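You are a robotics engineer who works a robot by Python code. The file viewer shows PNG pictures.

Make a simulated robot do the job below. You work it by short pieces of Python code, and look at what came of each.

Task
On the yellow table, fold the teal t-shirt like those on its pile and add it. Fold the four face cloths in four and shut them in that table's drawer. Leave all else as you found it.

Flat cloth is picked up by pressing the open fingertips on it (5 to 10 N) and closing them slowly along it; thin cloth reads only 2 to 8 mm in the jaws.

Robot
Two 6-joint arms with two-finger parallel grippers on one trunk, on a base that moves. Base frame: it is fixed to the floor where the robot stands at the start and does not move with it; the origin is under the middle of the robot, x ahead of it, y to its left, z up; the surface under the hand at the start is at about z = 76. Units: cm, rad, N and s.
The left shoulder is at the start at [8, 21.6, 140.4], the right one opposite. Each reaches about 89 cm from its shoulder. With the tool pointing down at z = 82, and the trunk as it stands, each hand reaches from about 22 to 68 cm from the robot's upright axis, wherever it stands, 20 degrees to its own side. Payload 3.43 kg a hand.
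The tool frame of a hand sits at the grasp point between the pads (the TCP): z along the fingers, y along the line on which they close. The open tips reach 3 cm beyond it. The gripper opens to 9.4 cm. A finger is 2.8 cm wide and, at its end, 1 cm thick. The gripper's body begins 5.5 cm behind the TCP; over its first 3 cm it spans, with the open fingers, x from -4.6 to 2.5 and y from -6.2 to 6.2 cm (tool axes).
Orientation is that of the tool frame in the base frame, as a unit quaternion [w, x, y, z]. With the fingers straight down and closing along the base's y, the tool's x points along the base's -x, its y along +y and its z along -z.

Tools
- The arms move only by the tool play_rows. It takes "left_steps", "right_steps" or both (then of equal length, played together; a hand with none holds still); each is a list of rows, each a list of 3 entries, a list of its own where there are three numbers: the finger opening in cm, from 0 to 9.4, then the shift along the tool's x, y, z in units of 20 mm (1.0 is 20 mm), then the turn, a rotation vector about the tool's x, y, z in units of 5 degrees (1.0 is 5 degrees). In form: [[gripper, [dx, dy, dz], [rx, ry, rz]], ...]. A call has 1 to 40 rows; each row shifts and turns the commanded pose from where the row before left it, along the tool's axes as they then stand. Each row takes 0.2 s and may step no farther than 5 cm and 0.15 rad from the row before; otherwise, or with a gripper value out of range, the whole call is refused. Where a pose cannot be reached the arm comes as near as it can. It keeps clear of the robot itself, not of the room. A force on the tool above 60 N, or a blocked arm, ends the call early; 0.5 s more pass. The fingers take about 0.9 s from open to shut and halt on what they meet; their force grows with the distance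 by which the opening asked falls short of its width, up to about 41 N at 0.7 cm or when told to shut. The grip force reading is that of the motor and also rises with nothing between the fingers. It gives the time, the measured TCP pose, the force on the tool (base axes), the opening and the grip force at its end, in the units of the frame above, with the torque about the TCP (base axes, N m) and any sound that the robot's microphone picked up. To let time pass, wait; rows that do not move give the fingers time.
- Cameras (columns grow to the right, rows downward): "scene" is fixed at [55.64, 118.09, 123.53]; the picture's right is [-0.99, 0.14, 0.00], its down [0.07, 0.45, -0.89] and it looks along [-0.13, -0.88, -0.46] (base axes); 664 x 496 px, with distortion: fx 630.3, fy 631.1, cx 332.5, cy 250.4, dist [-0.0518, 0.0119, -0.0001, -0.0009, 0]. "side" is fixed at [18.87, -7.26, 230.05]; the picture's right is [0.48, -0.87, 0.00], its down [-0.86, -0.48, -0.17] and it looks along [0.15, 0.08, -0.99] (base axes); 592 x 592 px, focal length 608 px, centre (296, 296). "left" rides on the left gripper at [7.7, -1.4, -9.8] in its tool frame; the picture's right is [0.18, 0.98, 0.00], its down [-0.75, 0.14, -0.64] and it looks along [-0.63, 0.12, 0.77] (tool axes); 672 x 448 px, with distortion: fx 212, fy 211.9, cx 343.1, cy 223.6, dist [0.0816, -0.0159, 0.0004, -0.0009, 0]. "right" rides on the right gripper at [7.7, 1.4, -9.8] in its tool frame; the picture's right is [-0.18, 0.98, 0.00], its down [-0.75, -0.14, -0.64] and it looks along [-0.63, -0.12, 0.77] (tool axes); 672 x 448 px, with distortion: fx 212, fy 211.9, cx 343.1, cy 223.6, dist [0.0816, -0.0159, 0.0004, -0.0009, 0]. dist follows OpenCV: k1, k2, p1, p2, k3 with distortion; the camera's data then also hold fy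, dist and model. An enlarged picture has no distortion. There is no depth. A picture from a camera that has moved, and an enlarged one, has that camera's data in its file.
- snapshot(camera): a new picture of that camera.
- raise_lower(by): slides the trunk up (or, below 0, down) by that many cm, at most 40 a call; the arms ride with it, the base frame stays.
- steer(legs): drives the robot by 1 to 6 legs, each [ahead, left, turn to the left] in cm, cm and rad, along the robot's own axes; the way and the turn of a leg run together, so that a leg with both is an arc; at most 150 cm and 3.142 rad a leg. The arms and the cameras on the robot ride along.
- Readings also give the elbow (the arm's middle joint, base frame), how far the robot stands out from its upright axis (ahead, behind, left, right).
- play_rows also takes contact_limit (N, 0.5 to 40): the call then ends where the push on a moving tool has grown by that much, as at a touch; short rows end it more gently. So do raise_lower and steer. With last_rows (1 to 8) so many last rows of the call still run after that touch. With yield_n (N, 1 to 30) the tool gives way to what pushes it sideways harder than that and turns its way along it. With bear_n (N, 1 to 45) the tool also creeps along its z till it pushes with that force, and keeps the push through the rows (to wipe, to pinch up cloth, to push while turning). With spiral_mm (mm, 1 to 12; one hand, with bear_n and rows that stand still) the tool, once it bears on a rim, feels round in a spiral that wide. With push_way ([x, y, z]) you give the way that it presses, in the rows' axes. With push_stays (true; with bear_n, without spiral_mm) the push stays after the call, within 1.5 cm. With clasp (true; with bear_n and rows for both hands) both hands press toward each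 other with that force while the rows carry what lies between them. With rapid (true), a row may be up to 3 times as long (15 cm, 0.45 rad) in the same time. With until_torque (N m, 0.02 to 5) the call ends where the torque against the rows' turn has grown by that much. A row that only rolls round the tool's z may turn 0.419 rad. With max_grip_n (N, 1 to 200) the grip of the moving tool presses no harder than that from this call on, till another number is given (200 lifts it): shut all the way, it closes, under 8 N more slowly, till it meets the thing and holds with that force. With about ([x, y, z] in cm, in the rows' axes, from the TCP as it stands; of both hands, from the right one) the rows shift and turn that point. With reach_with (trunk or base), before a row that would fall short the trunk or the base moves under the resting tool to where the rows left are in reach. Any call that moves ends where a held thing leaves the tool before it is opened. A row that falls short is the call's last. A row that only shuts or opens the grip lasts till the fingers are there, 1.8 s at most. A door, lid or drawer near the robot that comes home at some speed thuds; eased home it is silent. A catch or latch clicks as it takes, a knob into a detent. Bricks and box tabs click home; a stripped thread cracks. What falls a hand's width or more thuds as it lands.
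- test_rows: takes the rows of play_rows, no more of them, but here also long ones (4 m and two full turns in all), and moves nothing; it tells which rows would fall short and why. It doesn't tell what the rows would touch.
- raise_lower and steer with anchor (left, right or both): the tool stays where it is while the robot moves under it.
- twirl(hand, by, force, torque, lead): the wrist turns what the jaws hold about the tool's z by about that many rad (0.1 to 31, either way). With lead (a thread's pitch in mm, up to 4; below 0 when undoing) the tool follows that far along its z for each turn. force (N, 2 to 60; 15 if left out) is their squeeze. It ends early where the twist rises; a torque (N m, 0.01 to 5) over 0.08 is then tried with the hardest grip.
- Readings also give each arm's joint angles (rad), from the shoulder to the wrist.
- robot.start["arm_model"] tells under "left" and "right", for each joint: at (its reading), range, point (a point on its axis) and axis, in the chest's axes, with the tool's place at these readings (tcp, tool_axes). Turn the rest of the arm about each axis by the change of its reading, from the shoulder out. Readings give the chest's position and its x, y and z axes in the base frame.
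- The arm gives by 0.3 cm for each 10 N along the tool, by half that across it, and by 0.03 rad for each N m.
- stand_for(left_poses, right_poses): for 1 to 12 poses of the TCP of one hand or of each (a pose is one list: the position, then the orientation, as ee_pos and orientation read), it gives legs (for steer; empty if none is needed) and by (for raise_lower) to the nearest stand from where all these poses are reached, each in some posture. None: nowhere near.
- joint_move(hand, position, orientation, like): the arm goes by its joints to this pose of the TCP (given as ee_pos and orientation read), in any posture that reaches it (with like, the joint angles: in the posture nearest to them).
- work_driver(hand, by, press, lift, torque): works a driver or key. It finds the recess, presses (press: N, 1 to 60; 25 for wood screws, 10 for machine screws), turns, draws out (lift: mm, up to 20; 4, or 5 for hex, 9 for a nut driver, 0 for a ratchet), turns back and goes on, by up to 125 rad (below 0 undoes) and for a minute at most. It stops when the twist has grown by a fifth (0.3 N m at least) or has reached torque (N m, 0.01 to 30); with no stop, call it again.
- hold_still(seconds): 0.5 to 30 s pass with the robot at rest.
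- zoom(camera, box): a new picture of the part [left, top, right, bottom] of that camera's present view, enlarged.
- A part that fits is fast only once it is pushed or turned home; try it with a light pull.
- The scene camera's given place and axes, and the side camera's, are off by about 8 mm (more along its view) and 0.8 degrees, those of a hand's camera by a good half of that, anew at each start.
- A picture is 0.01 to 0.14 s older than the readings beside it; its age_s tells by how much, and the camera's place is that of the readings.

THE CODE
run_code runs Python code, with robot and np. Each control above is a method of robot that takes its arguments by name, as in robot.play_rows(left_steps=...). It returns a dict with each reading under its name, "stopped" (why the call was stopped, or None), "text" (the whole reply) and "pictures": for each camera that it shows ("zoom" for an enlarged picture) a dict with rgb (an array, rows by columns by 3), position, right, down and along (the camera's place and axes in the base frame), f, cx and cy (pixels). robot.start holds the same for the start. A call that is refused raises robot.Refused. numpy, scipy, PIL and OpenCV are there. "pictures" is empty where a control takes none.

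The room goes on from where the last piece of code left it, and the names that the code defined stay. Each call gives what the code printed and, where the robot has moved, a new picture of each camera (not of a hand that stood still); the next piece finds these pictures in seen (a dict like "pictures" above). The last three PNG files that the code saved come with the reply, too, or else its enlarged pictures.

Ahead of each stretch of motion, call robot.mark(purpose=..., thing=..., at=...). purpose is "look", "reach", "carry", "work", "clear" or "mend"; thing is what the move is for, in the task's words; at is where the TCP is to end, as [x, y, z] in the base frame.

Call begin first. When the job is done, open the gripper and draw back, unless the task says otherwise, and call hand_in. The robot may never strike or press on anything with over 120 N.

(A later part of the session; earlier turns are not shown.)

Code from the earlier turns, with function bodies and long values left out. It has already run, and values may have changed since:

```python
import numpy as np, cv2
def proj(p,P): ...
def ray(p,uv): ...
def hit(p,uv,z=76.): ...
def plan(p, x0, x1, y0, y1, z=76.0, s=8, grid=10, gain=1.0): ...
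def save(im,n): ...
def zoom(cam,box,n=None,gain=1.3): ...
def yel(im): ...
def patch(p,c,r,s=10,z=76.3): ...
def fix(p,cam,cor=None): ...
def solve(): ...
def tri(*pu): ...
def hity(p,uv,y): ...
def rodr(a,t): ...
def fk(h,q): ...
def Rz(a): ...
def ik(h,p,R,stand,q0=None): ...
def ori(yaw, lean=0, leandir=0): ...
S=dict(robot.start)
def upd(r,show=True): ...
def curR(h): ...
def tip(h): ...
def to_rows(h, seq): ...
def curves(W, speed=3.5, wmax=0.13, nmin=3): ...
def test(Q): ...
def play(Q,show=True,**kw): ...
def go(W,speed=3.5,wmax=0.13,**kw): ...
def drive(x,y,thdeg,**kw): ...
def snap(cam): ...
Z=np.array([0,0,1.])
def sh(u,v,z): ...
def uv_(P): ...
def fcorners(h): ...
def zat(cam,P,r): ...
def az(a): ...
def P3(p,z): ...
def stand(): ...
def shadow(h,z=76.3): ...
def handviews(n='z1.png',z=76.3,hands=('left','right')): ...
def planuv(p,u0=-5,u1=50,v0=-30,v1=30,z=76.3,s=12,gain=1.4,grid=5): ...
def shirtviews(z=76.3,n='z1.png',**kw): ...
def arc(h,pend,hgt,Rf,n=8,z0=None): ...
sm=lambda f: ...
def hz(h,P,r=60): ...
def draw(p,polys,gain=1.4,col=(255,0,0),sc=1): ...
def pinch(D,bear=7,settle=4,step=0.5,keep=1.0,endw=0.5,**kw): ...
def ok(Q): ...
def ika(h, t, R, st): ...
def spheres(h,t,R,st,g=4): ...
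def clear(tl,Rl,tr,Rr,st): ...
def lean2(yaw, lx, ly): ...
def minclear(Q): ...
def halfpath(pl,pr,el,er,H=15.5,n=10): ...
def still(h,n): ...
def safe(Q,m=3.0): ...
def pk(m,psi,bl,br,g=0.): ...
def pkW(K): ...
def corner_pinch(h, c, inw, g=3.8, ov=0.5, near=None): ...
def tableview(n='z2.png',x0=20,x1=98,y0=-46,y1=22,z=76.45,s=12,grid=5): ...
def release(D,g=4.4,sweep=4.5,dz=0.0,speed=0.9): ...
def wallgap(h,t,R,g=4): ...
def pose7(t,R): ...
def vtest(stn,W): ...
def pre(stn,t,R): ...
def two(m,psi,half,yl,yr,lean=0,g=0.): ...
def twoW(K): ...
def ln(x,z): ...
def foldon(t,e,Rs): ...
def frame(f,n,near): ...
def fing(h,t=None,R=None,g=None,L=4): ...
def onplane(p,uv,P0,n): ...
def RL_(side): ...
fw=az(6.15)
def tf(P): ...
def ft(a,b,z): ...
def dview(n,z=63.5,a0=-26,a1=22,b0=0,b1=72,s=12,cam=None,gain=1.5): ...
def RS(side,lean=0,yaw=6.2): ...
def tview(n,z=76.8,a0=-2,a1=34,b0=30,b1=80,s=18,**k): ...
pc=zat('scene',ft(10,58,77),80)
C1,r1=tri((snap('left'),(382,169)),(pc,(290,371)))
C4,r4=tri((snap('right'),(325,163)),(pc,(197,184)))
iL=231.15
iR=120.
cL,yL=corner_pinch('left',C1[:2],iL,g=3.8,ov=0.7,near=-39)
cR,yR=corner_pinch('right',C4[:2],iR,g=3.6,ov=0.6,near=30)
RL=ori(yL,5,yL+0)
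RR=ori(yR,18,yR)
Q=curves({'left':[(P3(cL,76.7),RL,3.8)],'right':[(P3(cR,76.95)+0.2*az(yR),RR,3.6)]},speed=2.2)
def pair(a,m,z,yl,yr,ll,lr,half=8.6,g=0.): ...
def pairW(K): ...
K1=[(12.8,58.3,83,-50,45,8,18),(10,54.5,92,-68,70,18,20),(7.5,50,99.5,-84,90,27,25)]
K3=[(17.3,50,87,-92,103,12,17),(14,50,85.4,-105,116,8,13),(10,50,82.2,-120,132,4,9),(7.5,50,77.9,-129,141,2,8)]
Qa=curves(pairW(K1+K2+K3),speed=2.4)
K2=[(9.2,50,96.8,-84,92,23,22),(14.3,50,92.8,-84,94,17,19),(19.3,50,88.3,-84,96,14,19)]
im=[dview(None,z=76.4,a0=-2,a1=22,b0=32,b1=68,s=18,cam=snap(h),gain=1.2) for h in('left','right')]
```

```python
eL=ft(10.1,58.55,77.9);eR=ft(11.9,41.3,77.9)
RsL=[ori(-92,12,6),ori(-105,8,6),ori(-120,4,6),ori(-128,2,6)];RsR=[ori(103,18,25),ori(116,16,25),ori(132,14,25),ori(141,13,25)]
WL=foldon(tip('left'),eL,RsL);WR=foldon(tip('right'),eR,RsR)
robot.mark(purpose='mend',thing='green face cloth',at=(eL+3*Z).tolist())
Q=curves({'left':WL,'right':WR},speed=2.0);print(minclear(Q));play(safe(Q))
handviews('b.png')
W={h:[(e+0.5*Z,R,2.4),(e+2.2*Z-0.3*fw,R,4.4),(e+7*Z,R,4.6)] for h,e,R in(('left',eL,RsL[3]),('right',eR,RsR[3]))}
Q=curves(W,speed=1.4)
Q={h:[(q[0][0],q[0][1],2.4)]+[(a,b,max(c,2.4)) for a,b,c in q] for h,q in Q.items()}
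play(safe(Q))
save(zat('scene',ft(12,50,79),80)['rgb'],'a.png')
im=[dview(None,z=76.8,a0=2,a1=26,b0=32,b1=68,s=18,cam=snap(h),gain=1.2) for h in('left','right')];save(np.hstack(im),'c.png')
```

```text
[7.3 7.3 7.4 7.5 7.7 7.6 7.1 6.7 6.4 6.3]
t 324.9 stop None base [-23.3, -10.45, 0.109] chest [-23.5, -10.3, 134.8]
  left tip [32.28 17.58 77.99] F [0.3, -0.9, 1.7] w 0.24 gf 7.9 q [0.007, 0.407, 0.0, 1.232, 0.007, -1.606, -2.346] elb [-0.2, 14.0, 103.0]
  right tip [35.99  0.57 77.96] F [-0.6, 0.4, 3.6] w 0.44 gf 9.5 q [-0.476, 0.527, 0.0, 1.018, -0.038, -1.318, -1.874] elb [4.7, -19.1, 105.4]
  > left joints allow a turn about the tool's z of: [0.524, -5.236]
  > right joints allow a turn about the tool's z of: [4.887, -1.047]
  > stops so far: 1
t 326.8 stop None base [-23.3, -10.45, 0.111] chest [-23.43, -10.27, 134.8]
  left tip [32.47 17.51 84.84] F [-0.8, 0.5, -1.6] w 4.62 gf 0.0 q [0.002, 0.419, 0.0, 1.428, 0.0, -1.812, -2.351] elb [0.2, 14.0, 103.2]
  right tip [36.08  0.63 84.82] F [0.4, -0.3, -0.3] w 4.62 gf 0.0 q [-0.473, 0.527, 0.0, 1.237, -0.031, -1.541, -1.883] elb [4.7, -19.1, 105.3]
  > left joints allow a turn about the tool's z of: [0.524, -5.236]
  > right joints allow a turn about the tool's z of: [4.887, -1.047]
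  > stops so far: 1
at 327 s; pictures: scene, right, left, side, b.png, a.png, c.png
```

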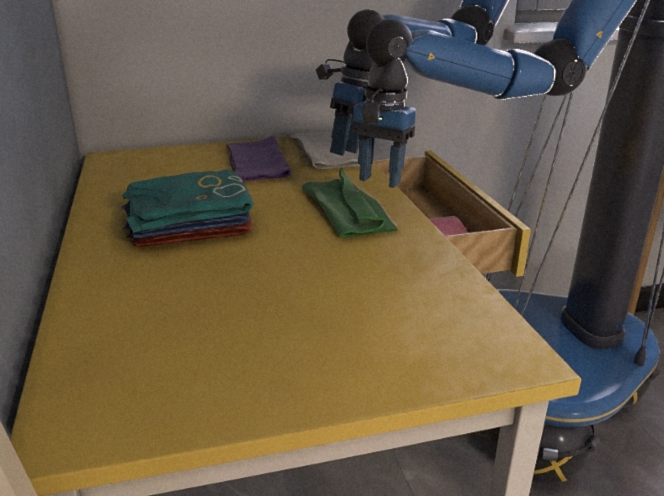

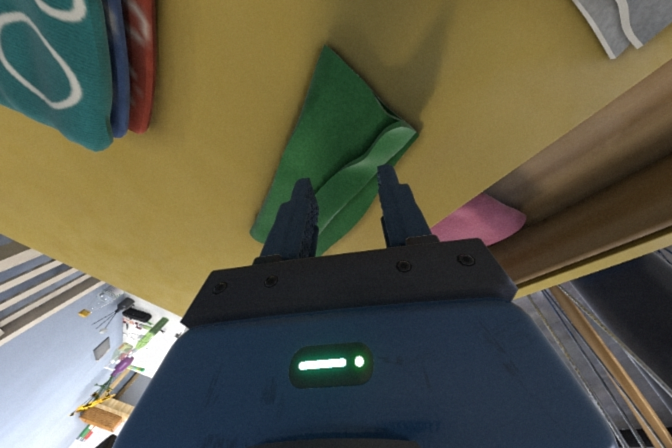

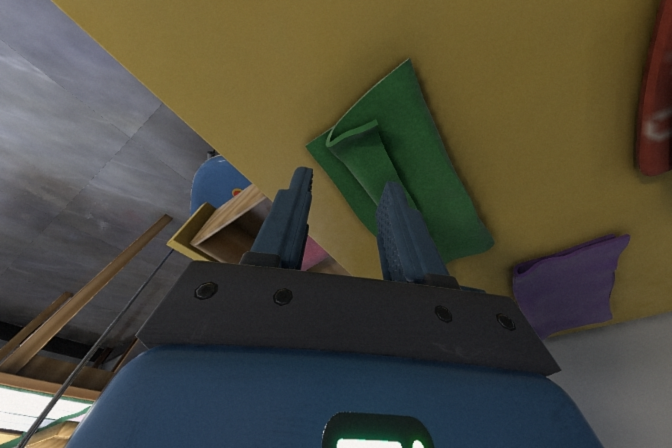

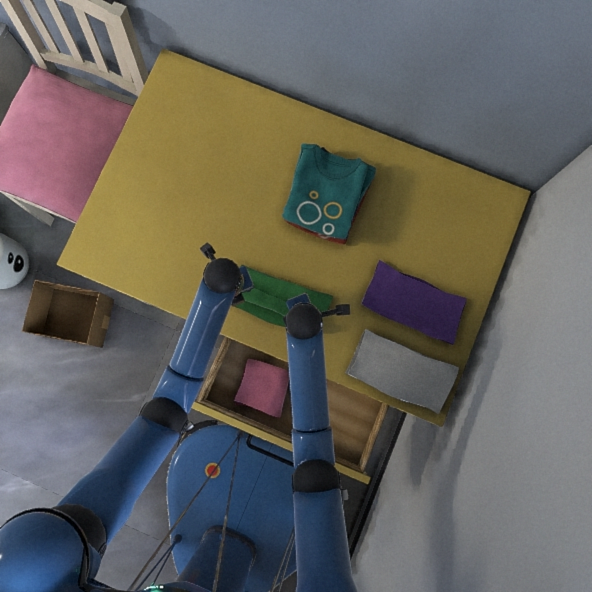

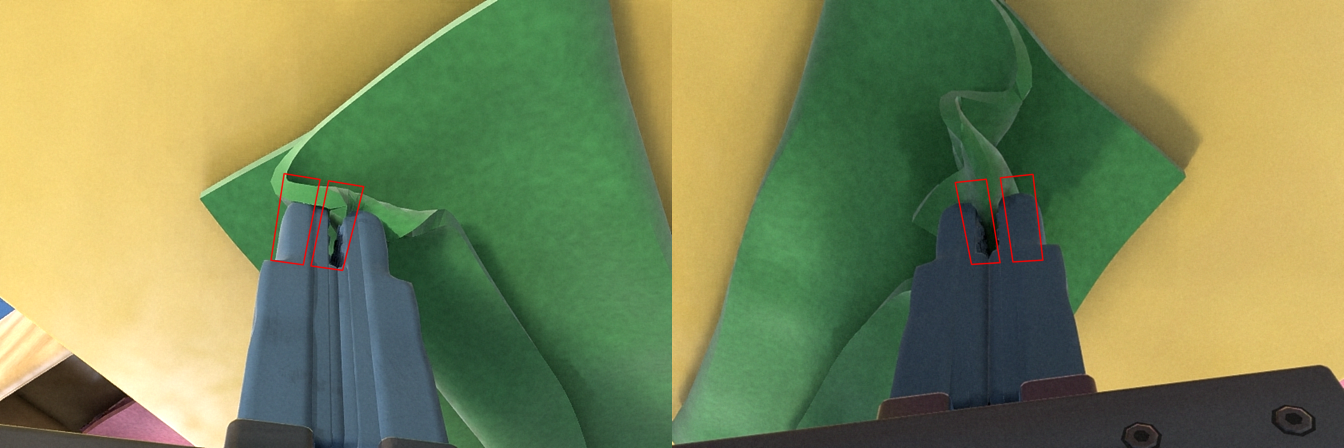

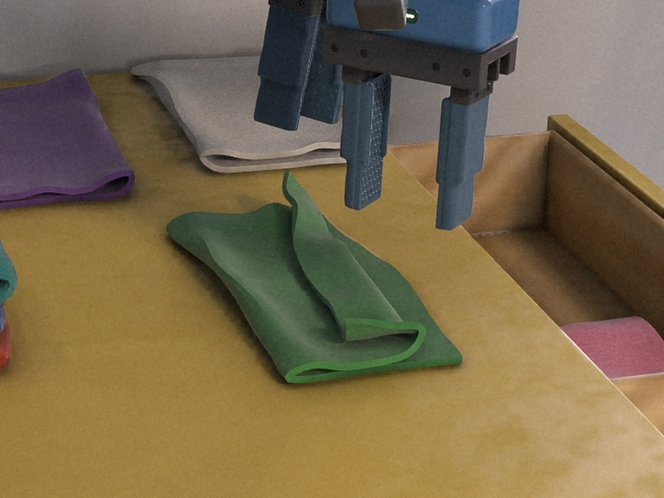

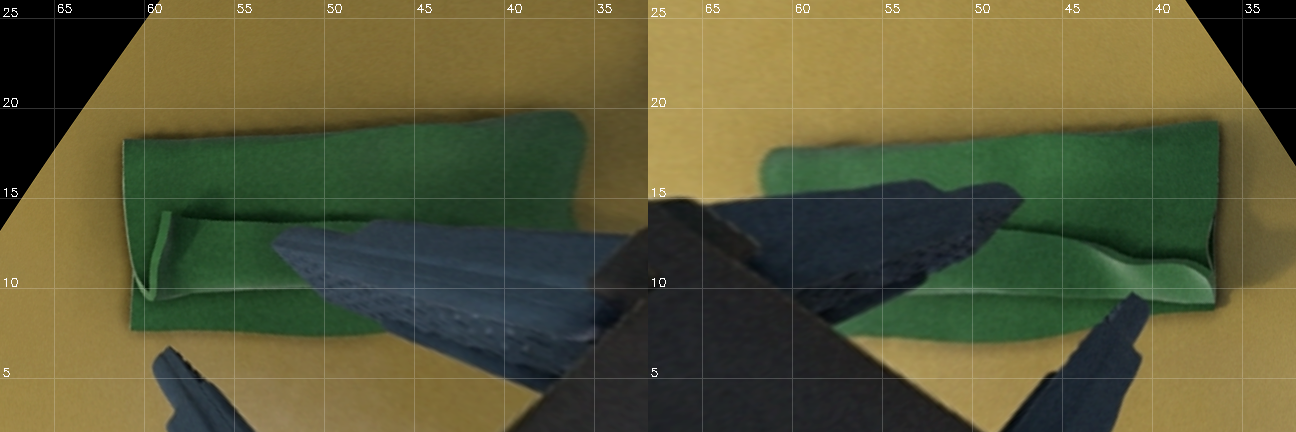

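```python
print(S['time_s'], tf(tip('left')), tf(tip('right')))
A_sc=zat('scene',ft(13,50,79),52);A_l=hz('left',ft(12.5,58.5,78),55);A_r=hz('right',ft(12,39,79),60)
save(np.clip(A_sc['rgb']*1.3,0,255).astype(np.uint8),'a.png');save(np.clip(A_l['rgb']*1.6,0,255).astype(np.uint8),'b.png');save(np.clip(A_r['rgb']*1.6,0,255).astype(np.uint8),'c.png')
```

```text
326.8 [10.19 58.46 84.84] [11.97 41.28 84.82]
at 327 s; pictures: a.png, b.png, c.png
```

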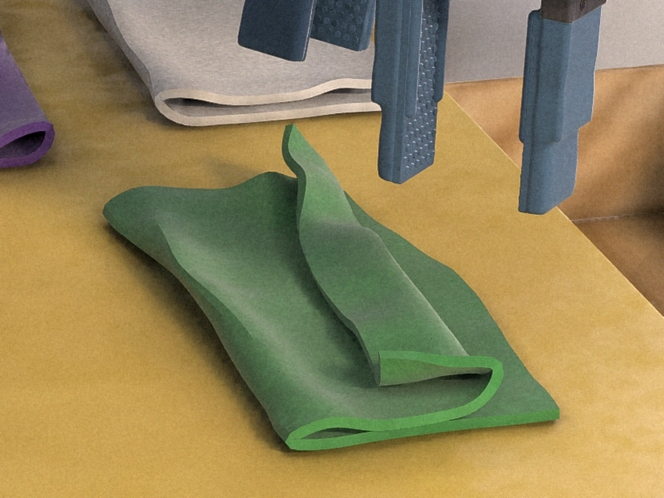

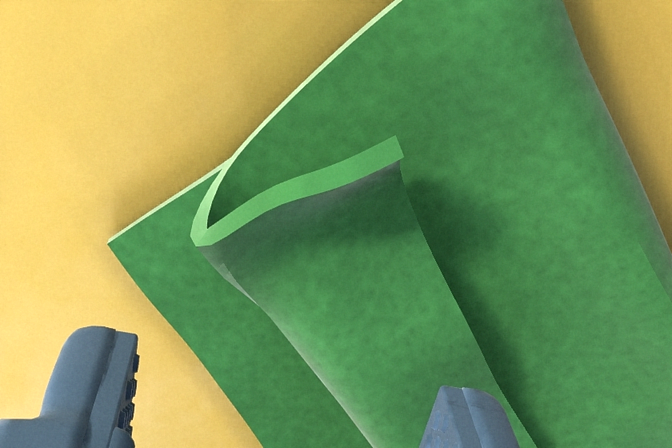

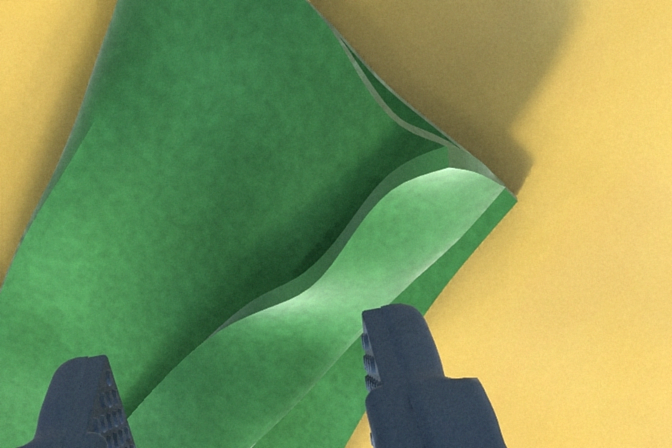

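```python
def T(*a):
    p,r=tri(*a);return tf(p),np.round(r,2)
print('left corner',T((A_sc,(380,357)),(A_l,(399,148))))
print('left bend top',T((A_sc,(498,364)),(A_l,(200,240))))
print('left lower corner',T((A_sc,(556,410)),(A_l,(109,241))))
print('right corner a',T((A_sc,(292,125)),(A_r,(502,184))))
print('right corner b',T((A_sc,(292,125)),(A_r,(448,165))))
print('right kink',T((A_sc,(302,222)),(A_r,(222,328))))
print('right lower corner',tf(hit(A_r,(517,200),76.4)),tf(hit(A_r,(517,200),77.4)))
# the flap's free edge, on the left
for uv in((345,322),(315,275),(300,225),(298,180),(285,150)):
    a=hit(A_sc,uv,77.);b=hit(A_sc,uv,82.)
    print(uv,tf(a),tf(b))
im=draw(A_r,[[hit(A_sc,uv,77.),hit(A_sc,uv,83.)] for uv in((292,125),(284,150),(298,185),(300,230),(272,174))],gain=1.6);save(im,'c.png')
save(np.clip(zat('side',ft(12,48,78),45)['rgb']*1.5,0,255).astype(np.uint8),'b.png')
```

```text
left corner (array([14.11, 59.27, 78.54]), array([0.15, 0.15]))
left bend top (array([ 9.65, 59.89, 77.98]), array([0.11, 0.11]))
left lower corner (array([ 7.48, 60.63, 76.16]), array([0.07, 0.07]))
right corner a (array([10.38, 36.07, 79.33]), array([0.6, 0.6]))
right corner b (array([11.03, 36.57, 79.43]), array([0.09, 0.09]))
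right kink (array([12.6 , 43.59, 77.72]), array([0., 0.]))
right lower corner [ 8.63 36.63 76.4 ] [ 8.86 36.5  77.4 ]
(345, 322) [13.31 52.51 77.  ] [16.6  63.55 82.  ]
(315, 275) [13.15 47.6  77.  ] [16.46 59.16 82.  ]
(300, 225) [12.28 42.14 77.  ] [15.68 54.28 82.  ]
(298, 180) [10.94 36.98 77.  ] [14.48 49.66 82.  ]
(285, 150) [10.5  33.18 77.  ] [14.09 46.27 82.  ]
at 327 s; pictures: c.png, b.png
```

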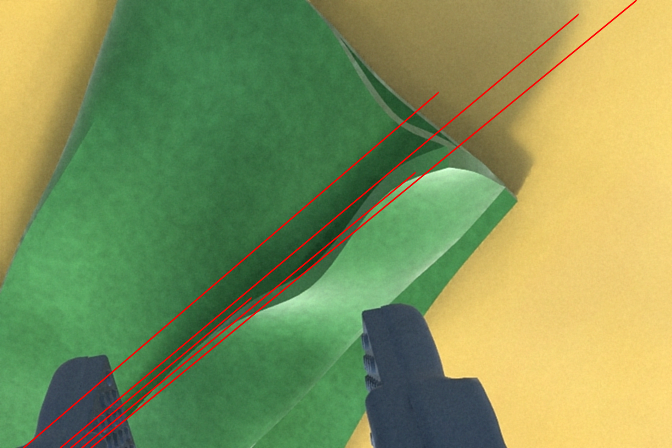

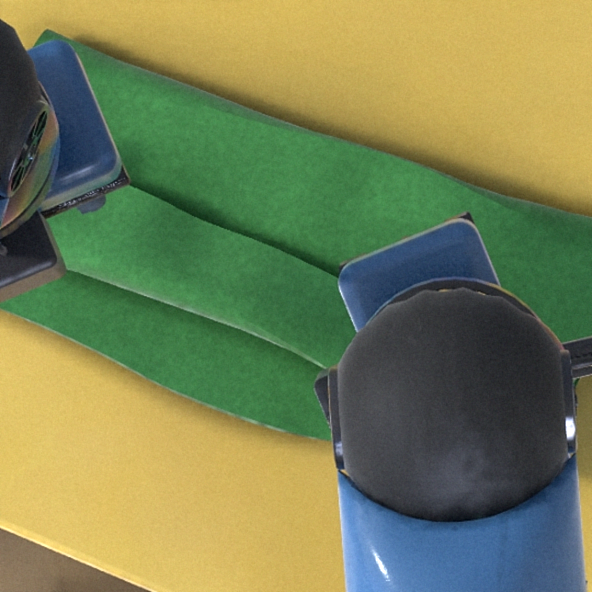

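```python
RL=ori(-83.85,0,6);RR=ori(96.15,8,6);gL=ft(11.1,58.0,77.4);gR=ft(10.6,37.9,77.6)
robot.mark(purpose='mend',thing='green face cloth',at=(gL+3*Z).tolist())
Q=curves({'left':[(gL+3.0*Z,RL,7.2)],'right':[(gR-3.2*RR[:,2],RR,3.8)]},speed=2.4,wmax=0.14);print(minclear(Q));play(safe(Q))
A_l=hz('left',gL,100);A_r=hz('right',gR,75);A_sc=zat('scene',ft(12,50,79),52)
save(draw(A_l,fing('left',gL,RL),gain=1.6),'a.png');save(draw(A_r,fing('right',gR,RR),gain=1.6),'b.png');save(draw(A_sc,fing('left',gL,RL)+fing('right',gR,RR),gain=1.3),'c.png')
```

```text
[6.6 7.4 8.2 8.2 8.4 8.7 9.  9.1]
t 328.8 stop None base [-23.3, -10.45, 0.111] chest [-23.44, -10.28, 134.8]
  left tip [33.38 17.22 80.45] F [-1.1, 0.5, 0.9] w 7.24 gf 0.1 q [-0.009, 0.464, 0.0, 1.22, -0.005, -1.686, -1.56] elb [1.6, 13.9, 104.1]
  right tip [34.61 -2.93 80.71] F [0.3, -0.6, 0.4] w 3.81 gf 0.1 q [-0.447, 0.494, 0.0, 1.173, -0.061, -1.541, -1.122] elb [4.2, -20.1, 104.7]
  > left joints allow a turn about the tool's z of: [1.396, -4.538]
  > right joints allow a turn about the tool's z of: [4.014, -1.745]
  > stops so far: 1
at 329 s; pictures: scene, right, left, side, a.png, b.png, c.png
```

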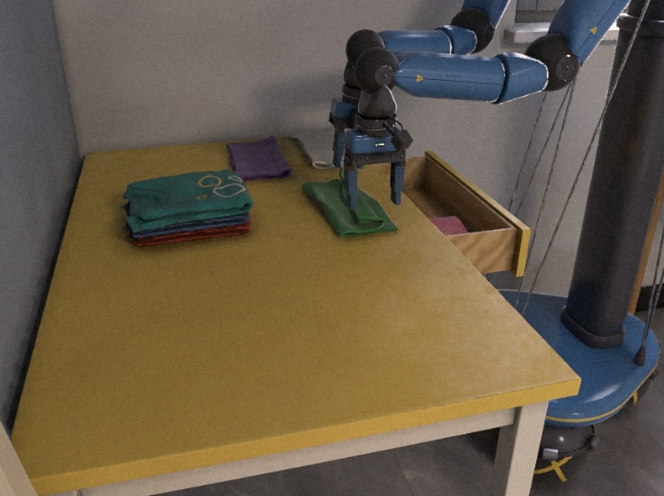

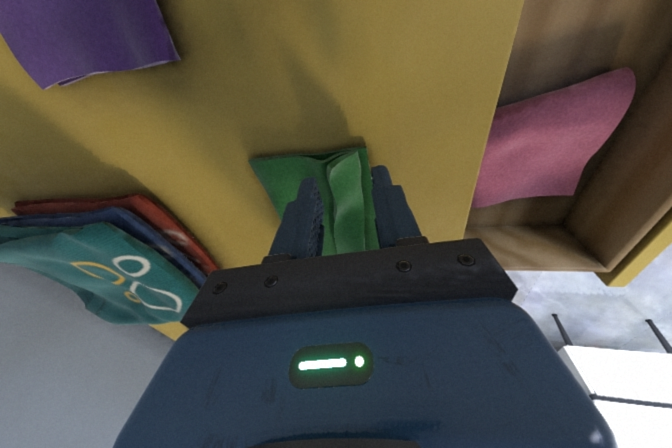

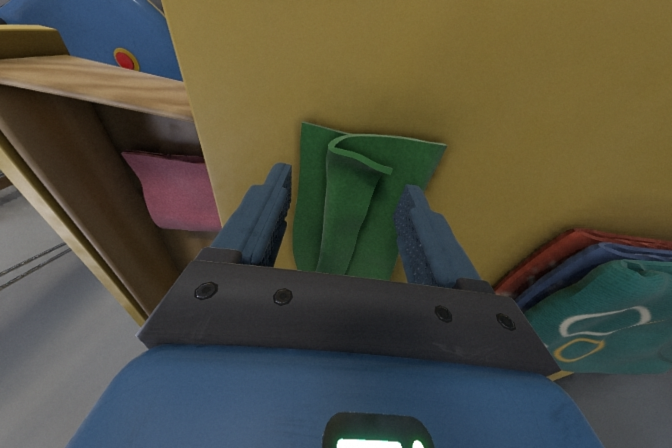

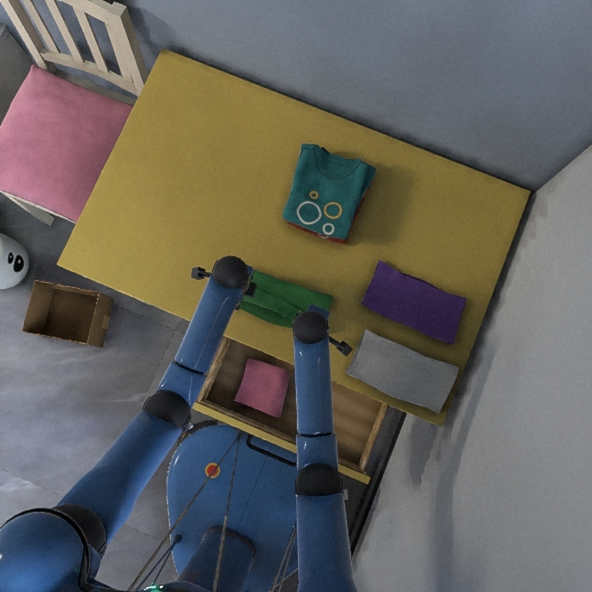

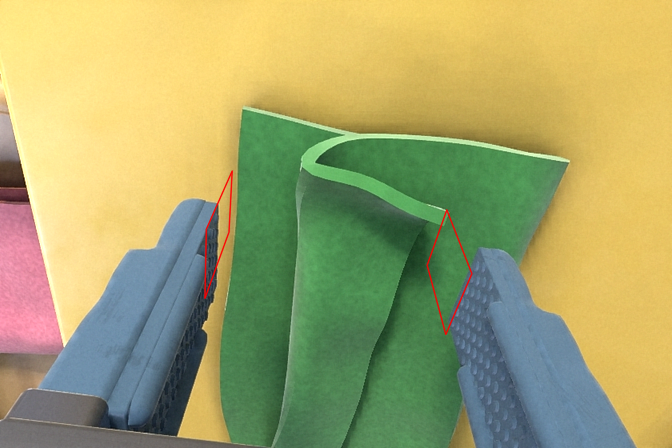

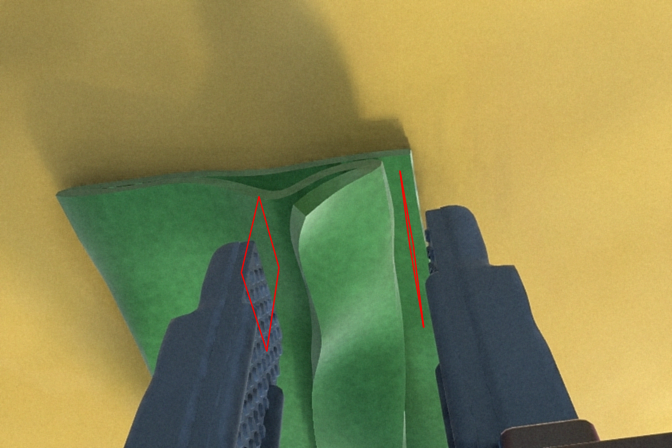

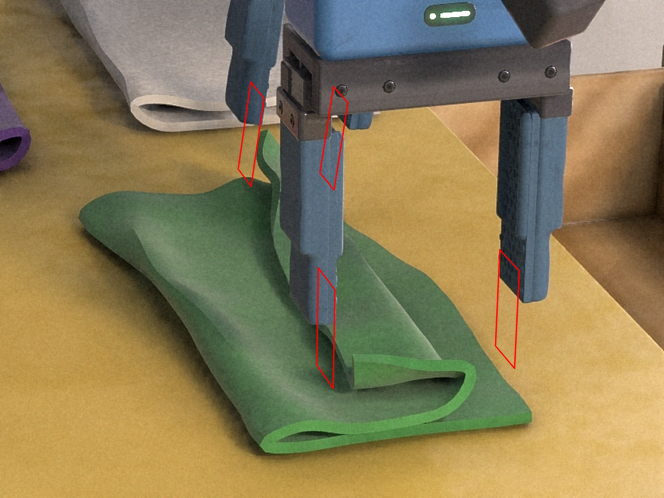

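```python
gL=ft(11.15,58.65,77.25);gR=ft(10.45,37.8,77.55)
Q=curves({'left':[(gL,RL,7.2)],'right':[(gR,RR,3.8)]},speed=1.6)
n=8
for i in range(1,n+3):
    f=min(i/n,1);g1_=7.2-6.0*f;g2_=3.8-2.6*f
    if i>n: g1_=g2_=0.
    Q['left'].append((gL-fw*0.85*(7.2-max(g1_,0.6))/2+0.25*f*Z,RL,g1_));Q['right'].append((gR-fw*0.55*(3.8-max(g2_,0.6))/2,RR,g2_))
for h in Q: Q[h].append(Q[h][-1])
robot.mark(purpose='mend',thing='green face cloth',at=(Q['left'][-1][0]+3*Z).tolist())
play(safe(Q))
A_l=hz('left',tip('left'),70);A_r=hz('right',tip('right'),70);A_sc=zat('scene',ft(12,50,79),52)
save(draw(A_l,[],gain=1.6),'a.png');save(draw(A_r,[],gain=1.6),'b.png');save(draw(A_sc,[],gain=1.3),'c.png')
```

```text
t 332.1 stop None base [-23.3, -10.45, 0.111] chest [-23.44, -10.27, 134.8]
  left tip [30.64 17.51 77.44] F [1.5, 0.8, -1.0] w 0.75 gf 9.8 q [0.007, 0.377, 0.0, 1.264, 0.003, -1.637, -1.578] elb [-1.2, 13.9, 102.5]
  right tip [34.06 -3.07 77.56] F [0.8, -1.1, 0.4] w 0.66 gf 26.2 q [-0.45, 0.485, 0.0, 1.089, -0.061, -1.452, -1.124] elb [3.9, -20.2, 104.5]
  > left joints allow a turn about the tool's z of: [1.396, -4.538]
  > right joints allow a turn about the tool's z of: [4.014, -1.745]
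  > stops so far: 1
at 332 s; pictures: scene, right, left, side, a.png, b.png, c.png
```

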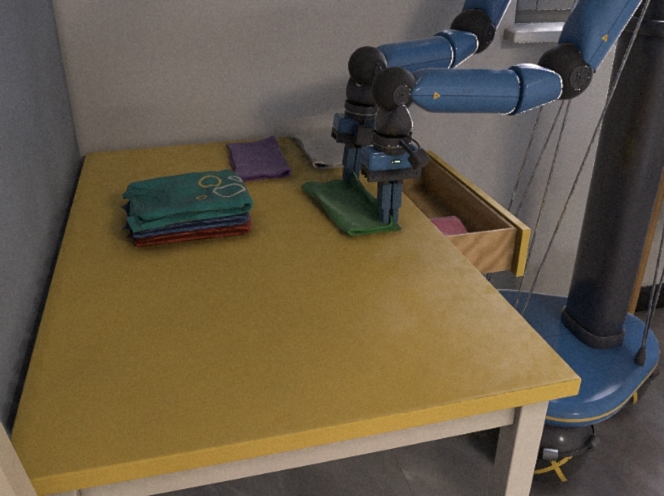

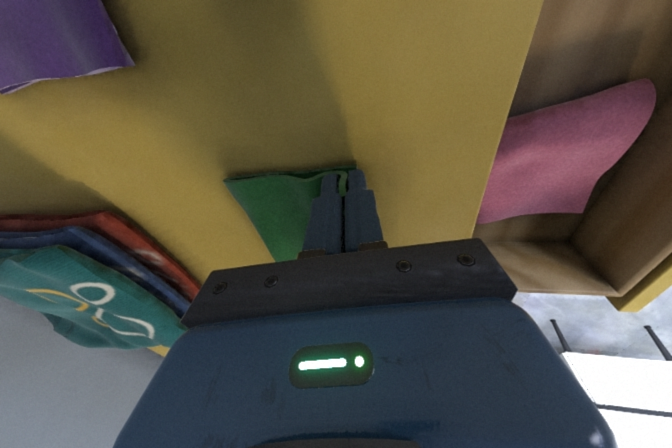

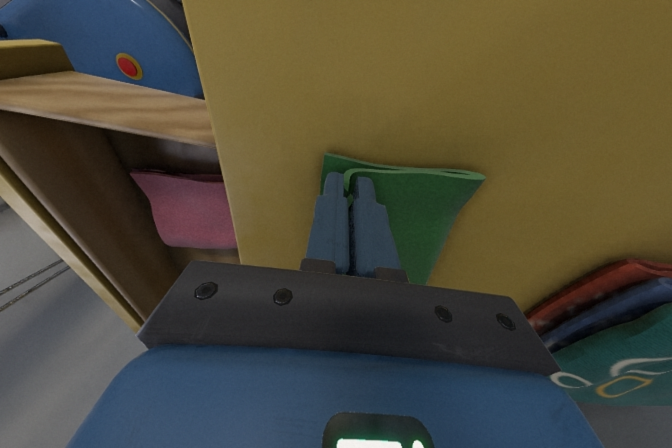

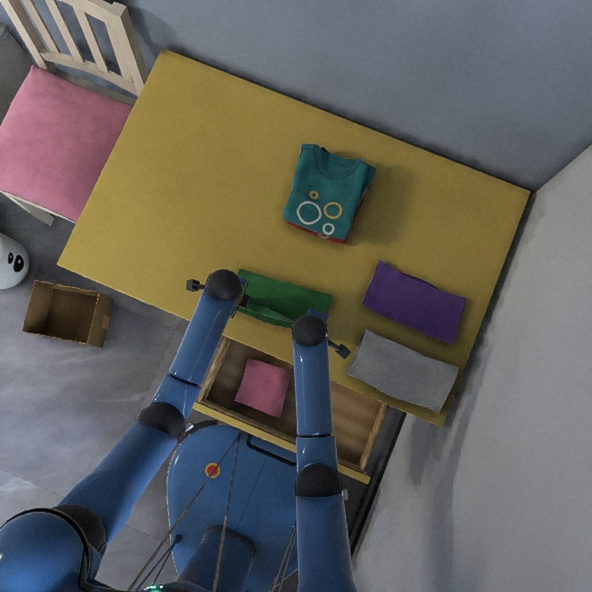

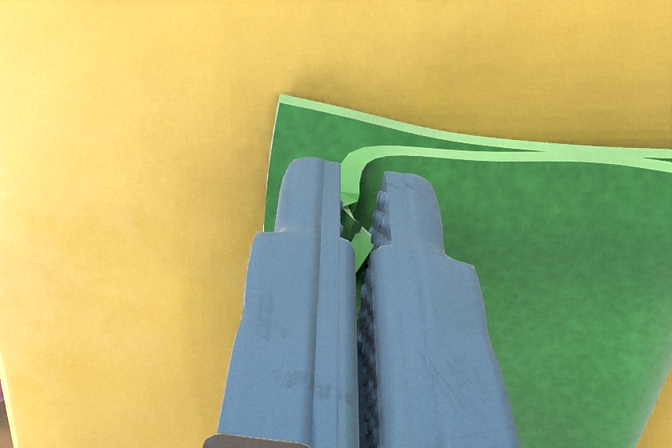

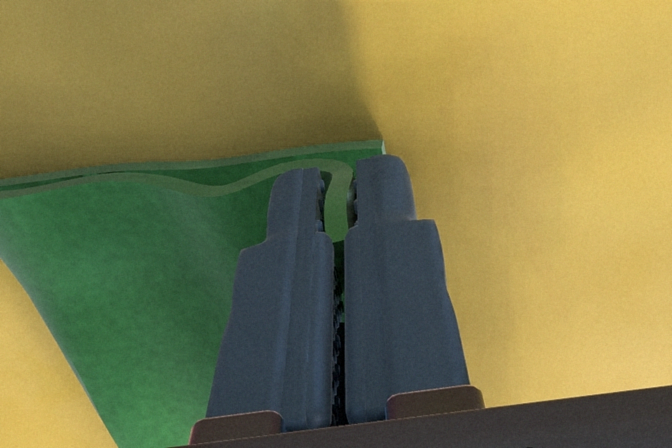

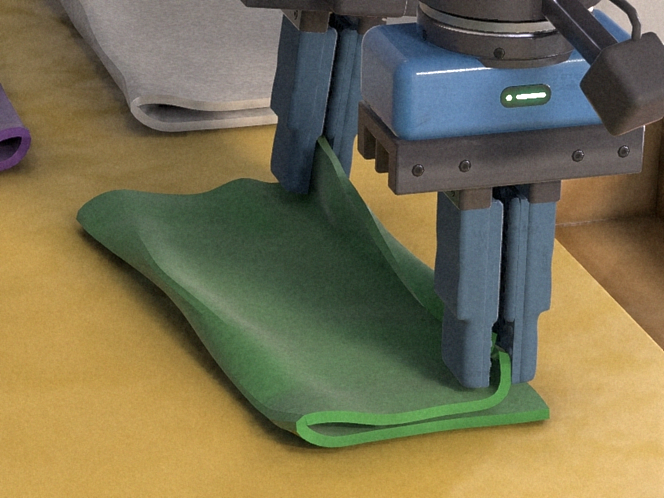

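```python
aL=tf(tip('left'));aR=tf(tip('right'));print(aL,aR)
W={}
for h,a,R,db in(('left',aL,RL,0.2),('right',aR,RR,0.1)):
    W[h]=[(ft(a[0]+1.8,a[1],81.0),R,0.),(ft(a[0]+6.3,a[1],84.3),R,0.),(ft(a[0]+5.6,a[1]+db,82.2),R,0.),(ft(a[0]+3.2,a[1]+db,79.4),R,0.),(ft(a[0]+2.2,a[1]+db,77.8),R,0.)]
robot.mark(purpose='mend',thing='green face cloth',at=(W['left'][-1][0]+3*Z).tolist())
play(safe(curves(W,speed=1.6)))
A_l=hz('left',tip('left'),90);A_r=hz('right',tip('right'),90);A_sc=zat('scene',ft(12,50,79),52)
save(draw(A_l,[],gain=1.6),'a.png');save(draw(A_r,[],gain=1.6),'b.png');save(draw(A_sc,[],gain=1.3),'c.png')
```

```text
[ 8.37 58.65 77.44] [ 9.57 37.82 77.56]
t 335.3 stop None base [-23.3, -10.45, 0.111] chest [-23.44, -10.28, 134.8]
  left tip [32.73 17.93 77.78] F [0.9, 0.0, 0.3] w 0.75 gf 10.0 q [0.01, 0.452, 0.0, 1.155, 0.002, -1.614, -1.58] elb [1.2, 14.29, 103.8]
  right tip [36.23 -2.79 77.79] F [-0.2, -1.0, 1.3] w 0.66 gf 26.7 q [-0.433, 0.548, 0.0, 0.99, -0.059, -1.403, -1.131] elb [5.7, -19.5, 105.8]
  > left joints allow a turn about the tool's z of: [1.396, -4.538]
  > right joints allow a turn about the tool's z of: [4.014, -1.745]
  > stops so far: 1
at 335 s; pictures: scene, right, left, side, a.png, b.png, c.png
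```

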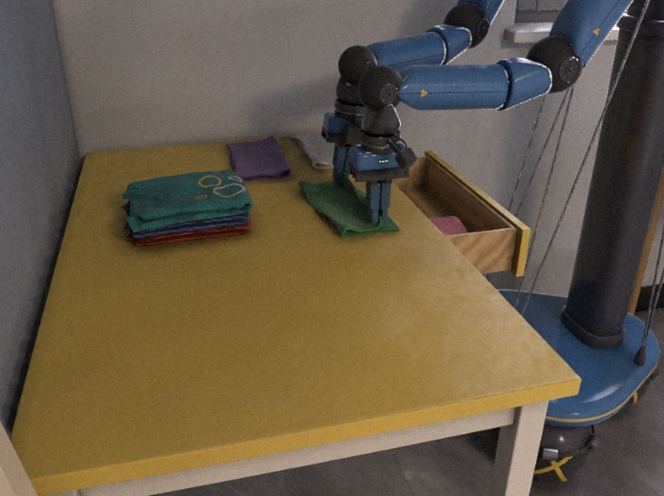

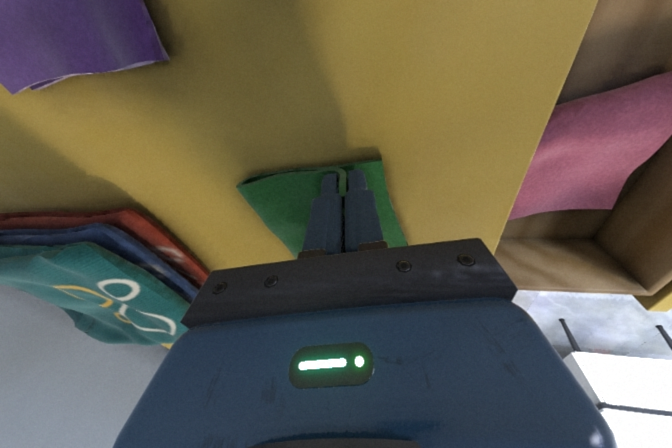

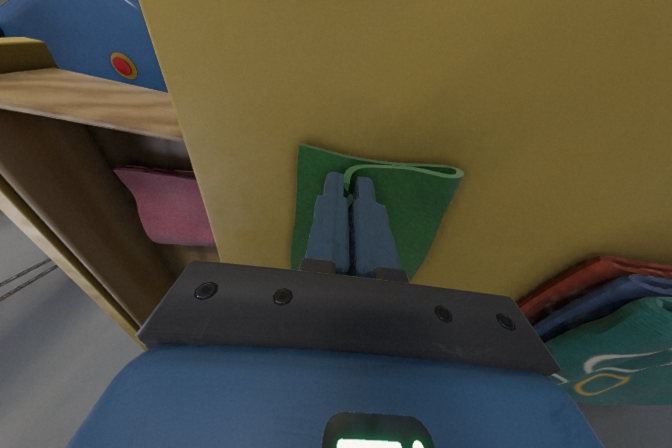

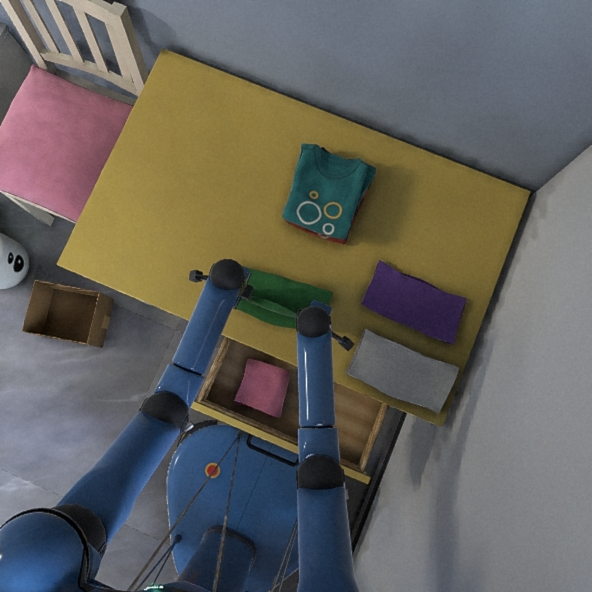

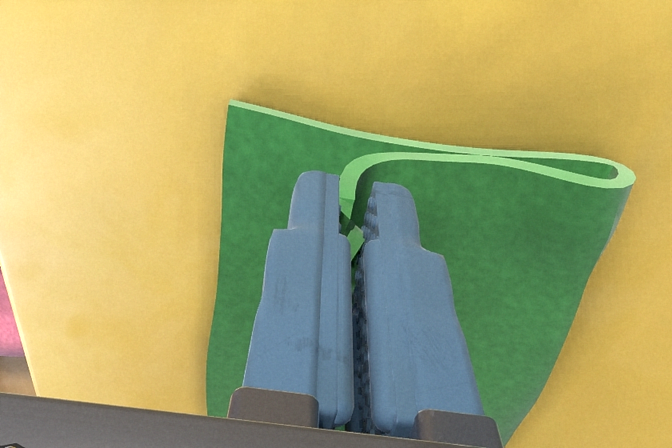

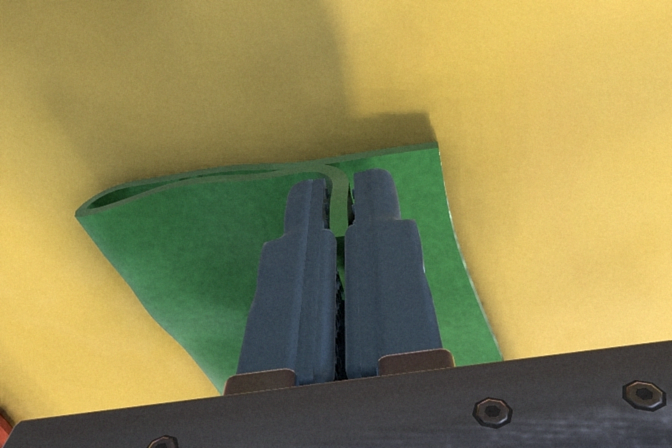

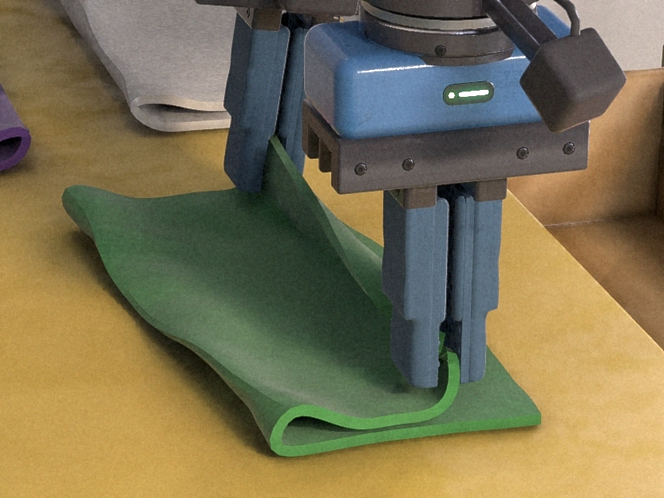

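```python
W={}
for h in('left','right'):
    t=tip(h);R=curR(h);W[h]=[(t-0.7*fw+0.1*Z,R,2.4),(t-2.4*fw+0.4*Z,R,5.6),(t-3.6*fw+2.2*Z,R,6.4),(t-2.5*fw+7*Z,R,6.8)]
Q=curves(W,speed=1.2)
Q={h:[(a,b,max(c,2.0)) for a,b,c in q] for h,q in Q.items()}
robot.mark(purpose='clear',thing='green face cloth',at=(W['left'][-1][0]+3*Z).tolist())
play(safe(Q))
save(zat('scene',ft(12,50,78),60)['rgb'],'a.png')
im=[dview(None,z=76.8,a0=2,a1=26,b0=32,b1=68,s=18,cam=snap(h),gain=1.3) for h in('left','right')];save(np.hstack(im),'c.png')
_=tview('b.png',z=76.8,a1=26,b0=30,b1=70,s=22)
```

```text
t 337.7 stop None base [-23.3, -10.45, 0.111] chest [-23.43, -10.28, 134.8]
  left tip [30.27 17.63 84.79] F [-0.9, -0.2, -0.9] w 6.75 gf 0.0 q [0.01, 0.382, 0.0, 1.485, 0.003, -1.868, -1.58] elb [-1.0, 14.0, 102.6]
  right tip [33.83 -2.99 84.83] F [0.7, -0.9, 1.0] w 6.78 gf 0.0 q [-0.454, 0.471, 0.0, 1.337, -0.061, -1.676, -1.127] elb [3.5, -20.4, 104.2]
  > left joints allow a turn about the tool's z of: [1.396, -4.538]
  > right joints allow a turn about the tool's z of: [4.014, -1.745]
  > stops so far: 1
at 338 s; pictures: scene, right, left, side, a.png, c.png, b.png
```

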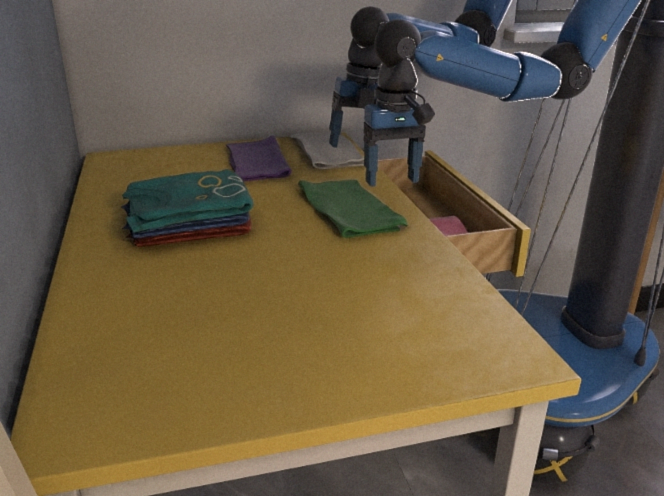

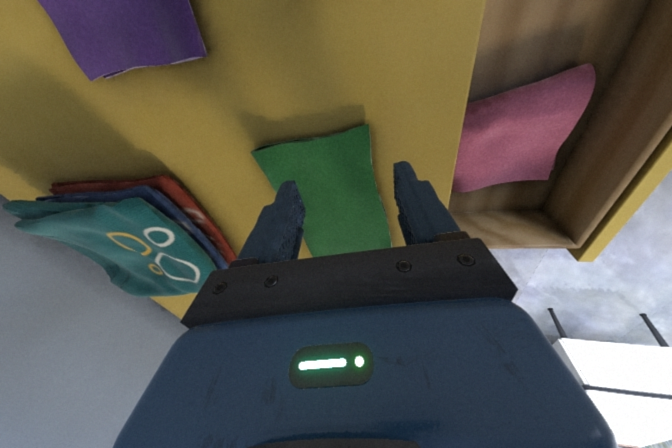

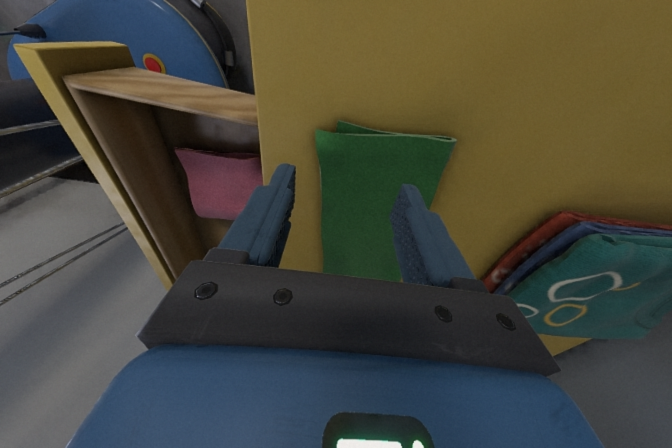

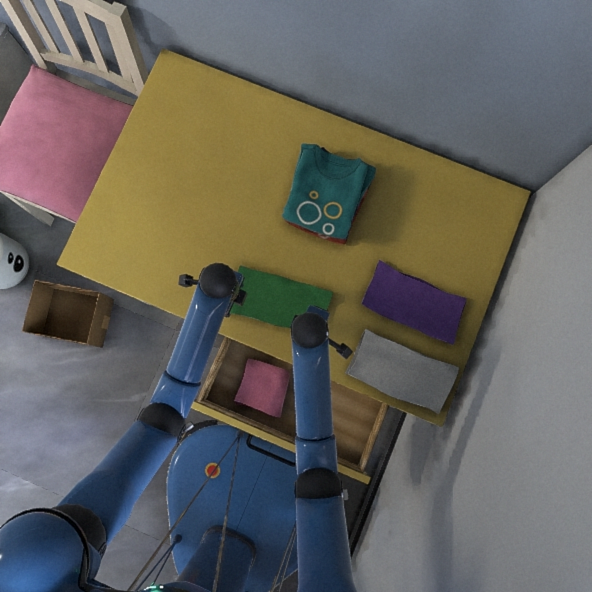

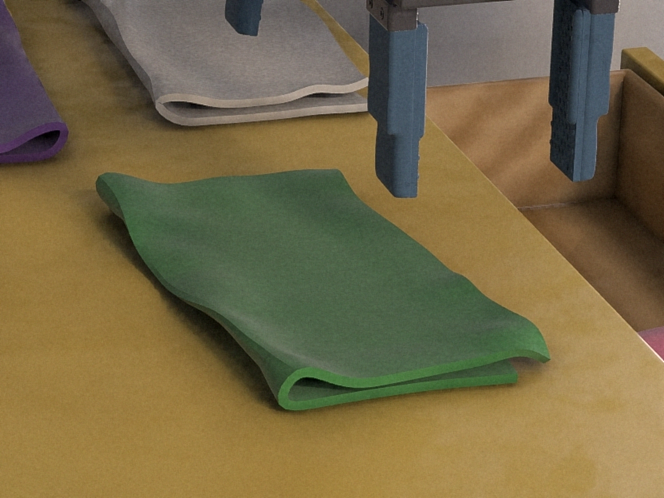

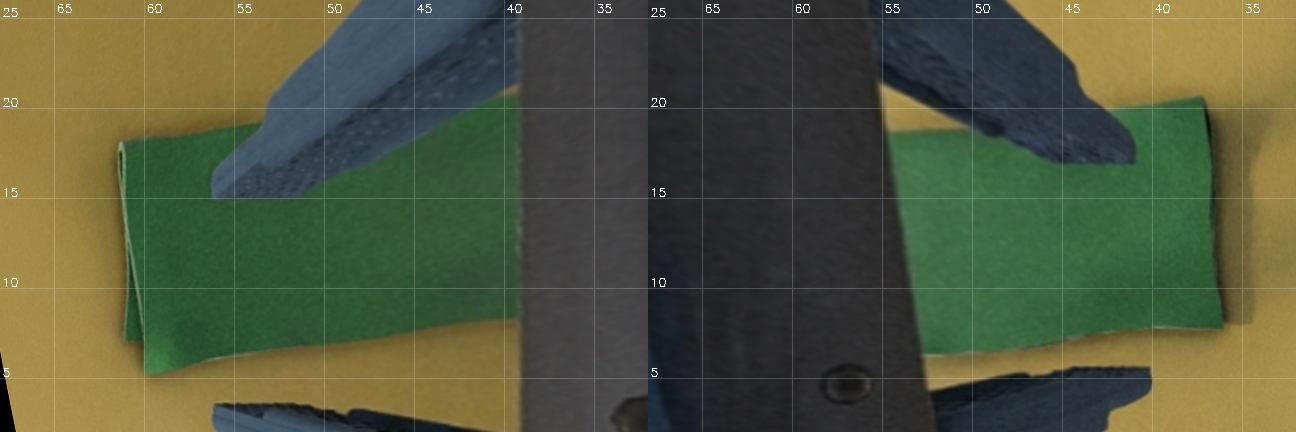

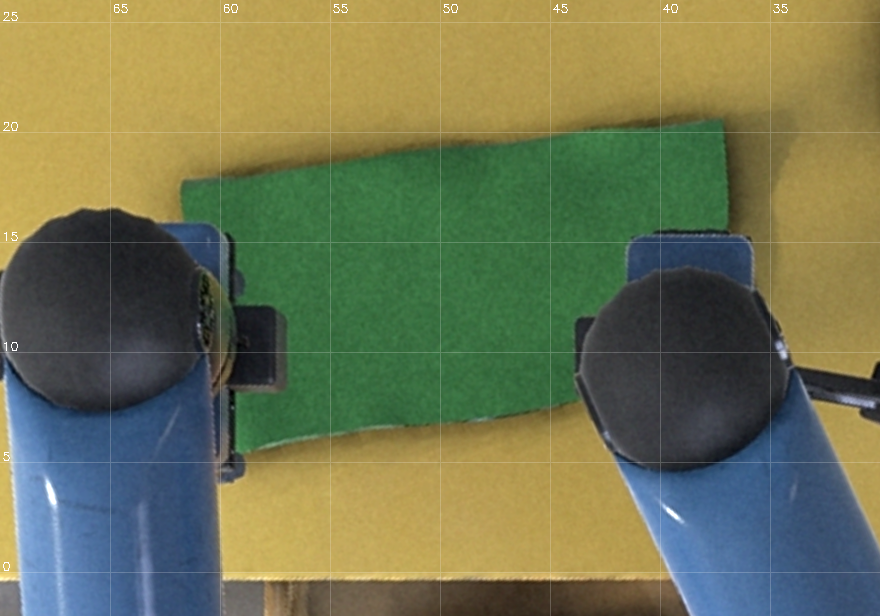

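```python
tL=ft(12.8,48.3,77.0);RL=ori(11.0);tR=ft(8.35,14.3,77.0);RR=ori(4.9)
robot.mark(purpose='reach',thing='green and grey face cloths',at=(tL+3*Z).tolist())
Q=curves({'left':[(ft(11,53,84.3),ori(-30),8.0),(tL+4.5*Z,RL,9.0)],'right':[(ft(8.7,24,84.3),ori(45,3,6),8.0),(tR+4.5*Z,RR,9.0)]},speed=3.2,wmax=0.14)
print(minclear(Q));play(safe(Q))
dview('a.png',z=76.8,a0=2,a1=26,b0=32,b1=66,s=24,cam=snap('left'),gain=1.3);_=dview('b.png',z=76.8,a0=-2,a1=20,b0=-3,b1=31,s=24,cam=snap('right'),gain=1.2)
```

```text
[10.2 11.2 12.6 14.  15.6 16.  16.4 16.9 17.4 18.  18.7 19.6 20.2 20.4]
t 340.9 stop None base [-23.3, -10.45, 0.111] chest [-23.44, -10.29, 134.8]
  left tip [36.11  7.67 81.47] F [-1.6, 0.6, 0.4] w 8.95 gf 0.1 q [-0.19, 0.557, 0.0, 1.098, -0.007, -1.662, 0.276] elb [4.4, 10.2, 106.0]
  right tip [ 35.27 -26.68  81.62] F [0.2, -1.1, 1.0] w 8.98 gf 0.1 q [0.021, 0.379, 0.0, 1.391, 0.0, -1.772, 0.002] elb [3.5, -29.4, 102.5]
  > left joints allow a turn about the tool's z of: [3.142, -2.618]
  > right joints allow a turn about the tool's z of: [2.967, -2.967]
  > stops so far: 1
at 341 s; pictures: scene, right, left, side, a.png, b.png
```

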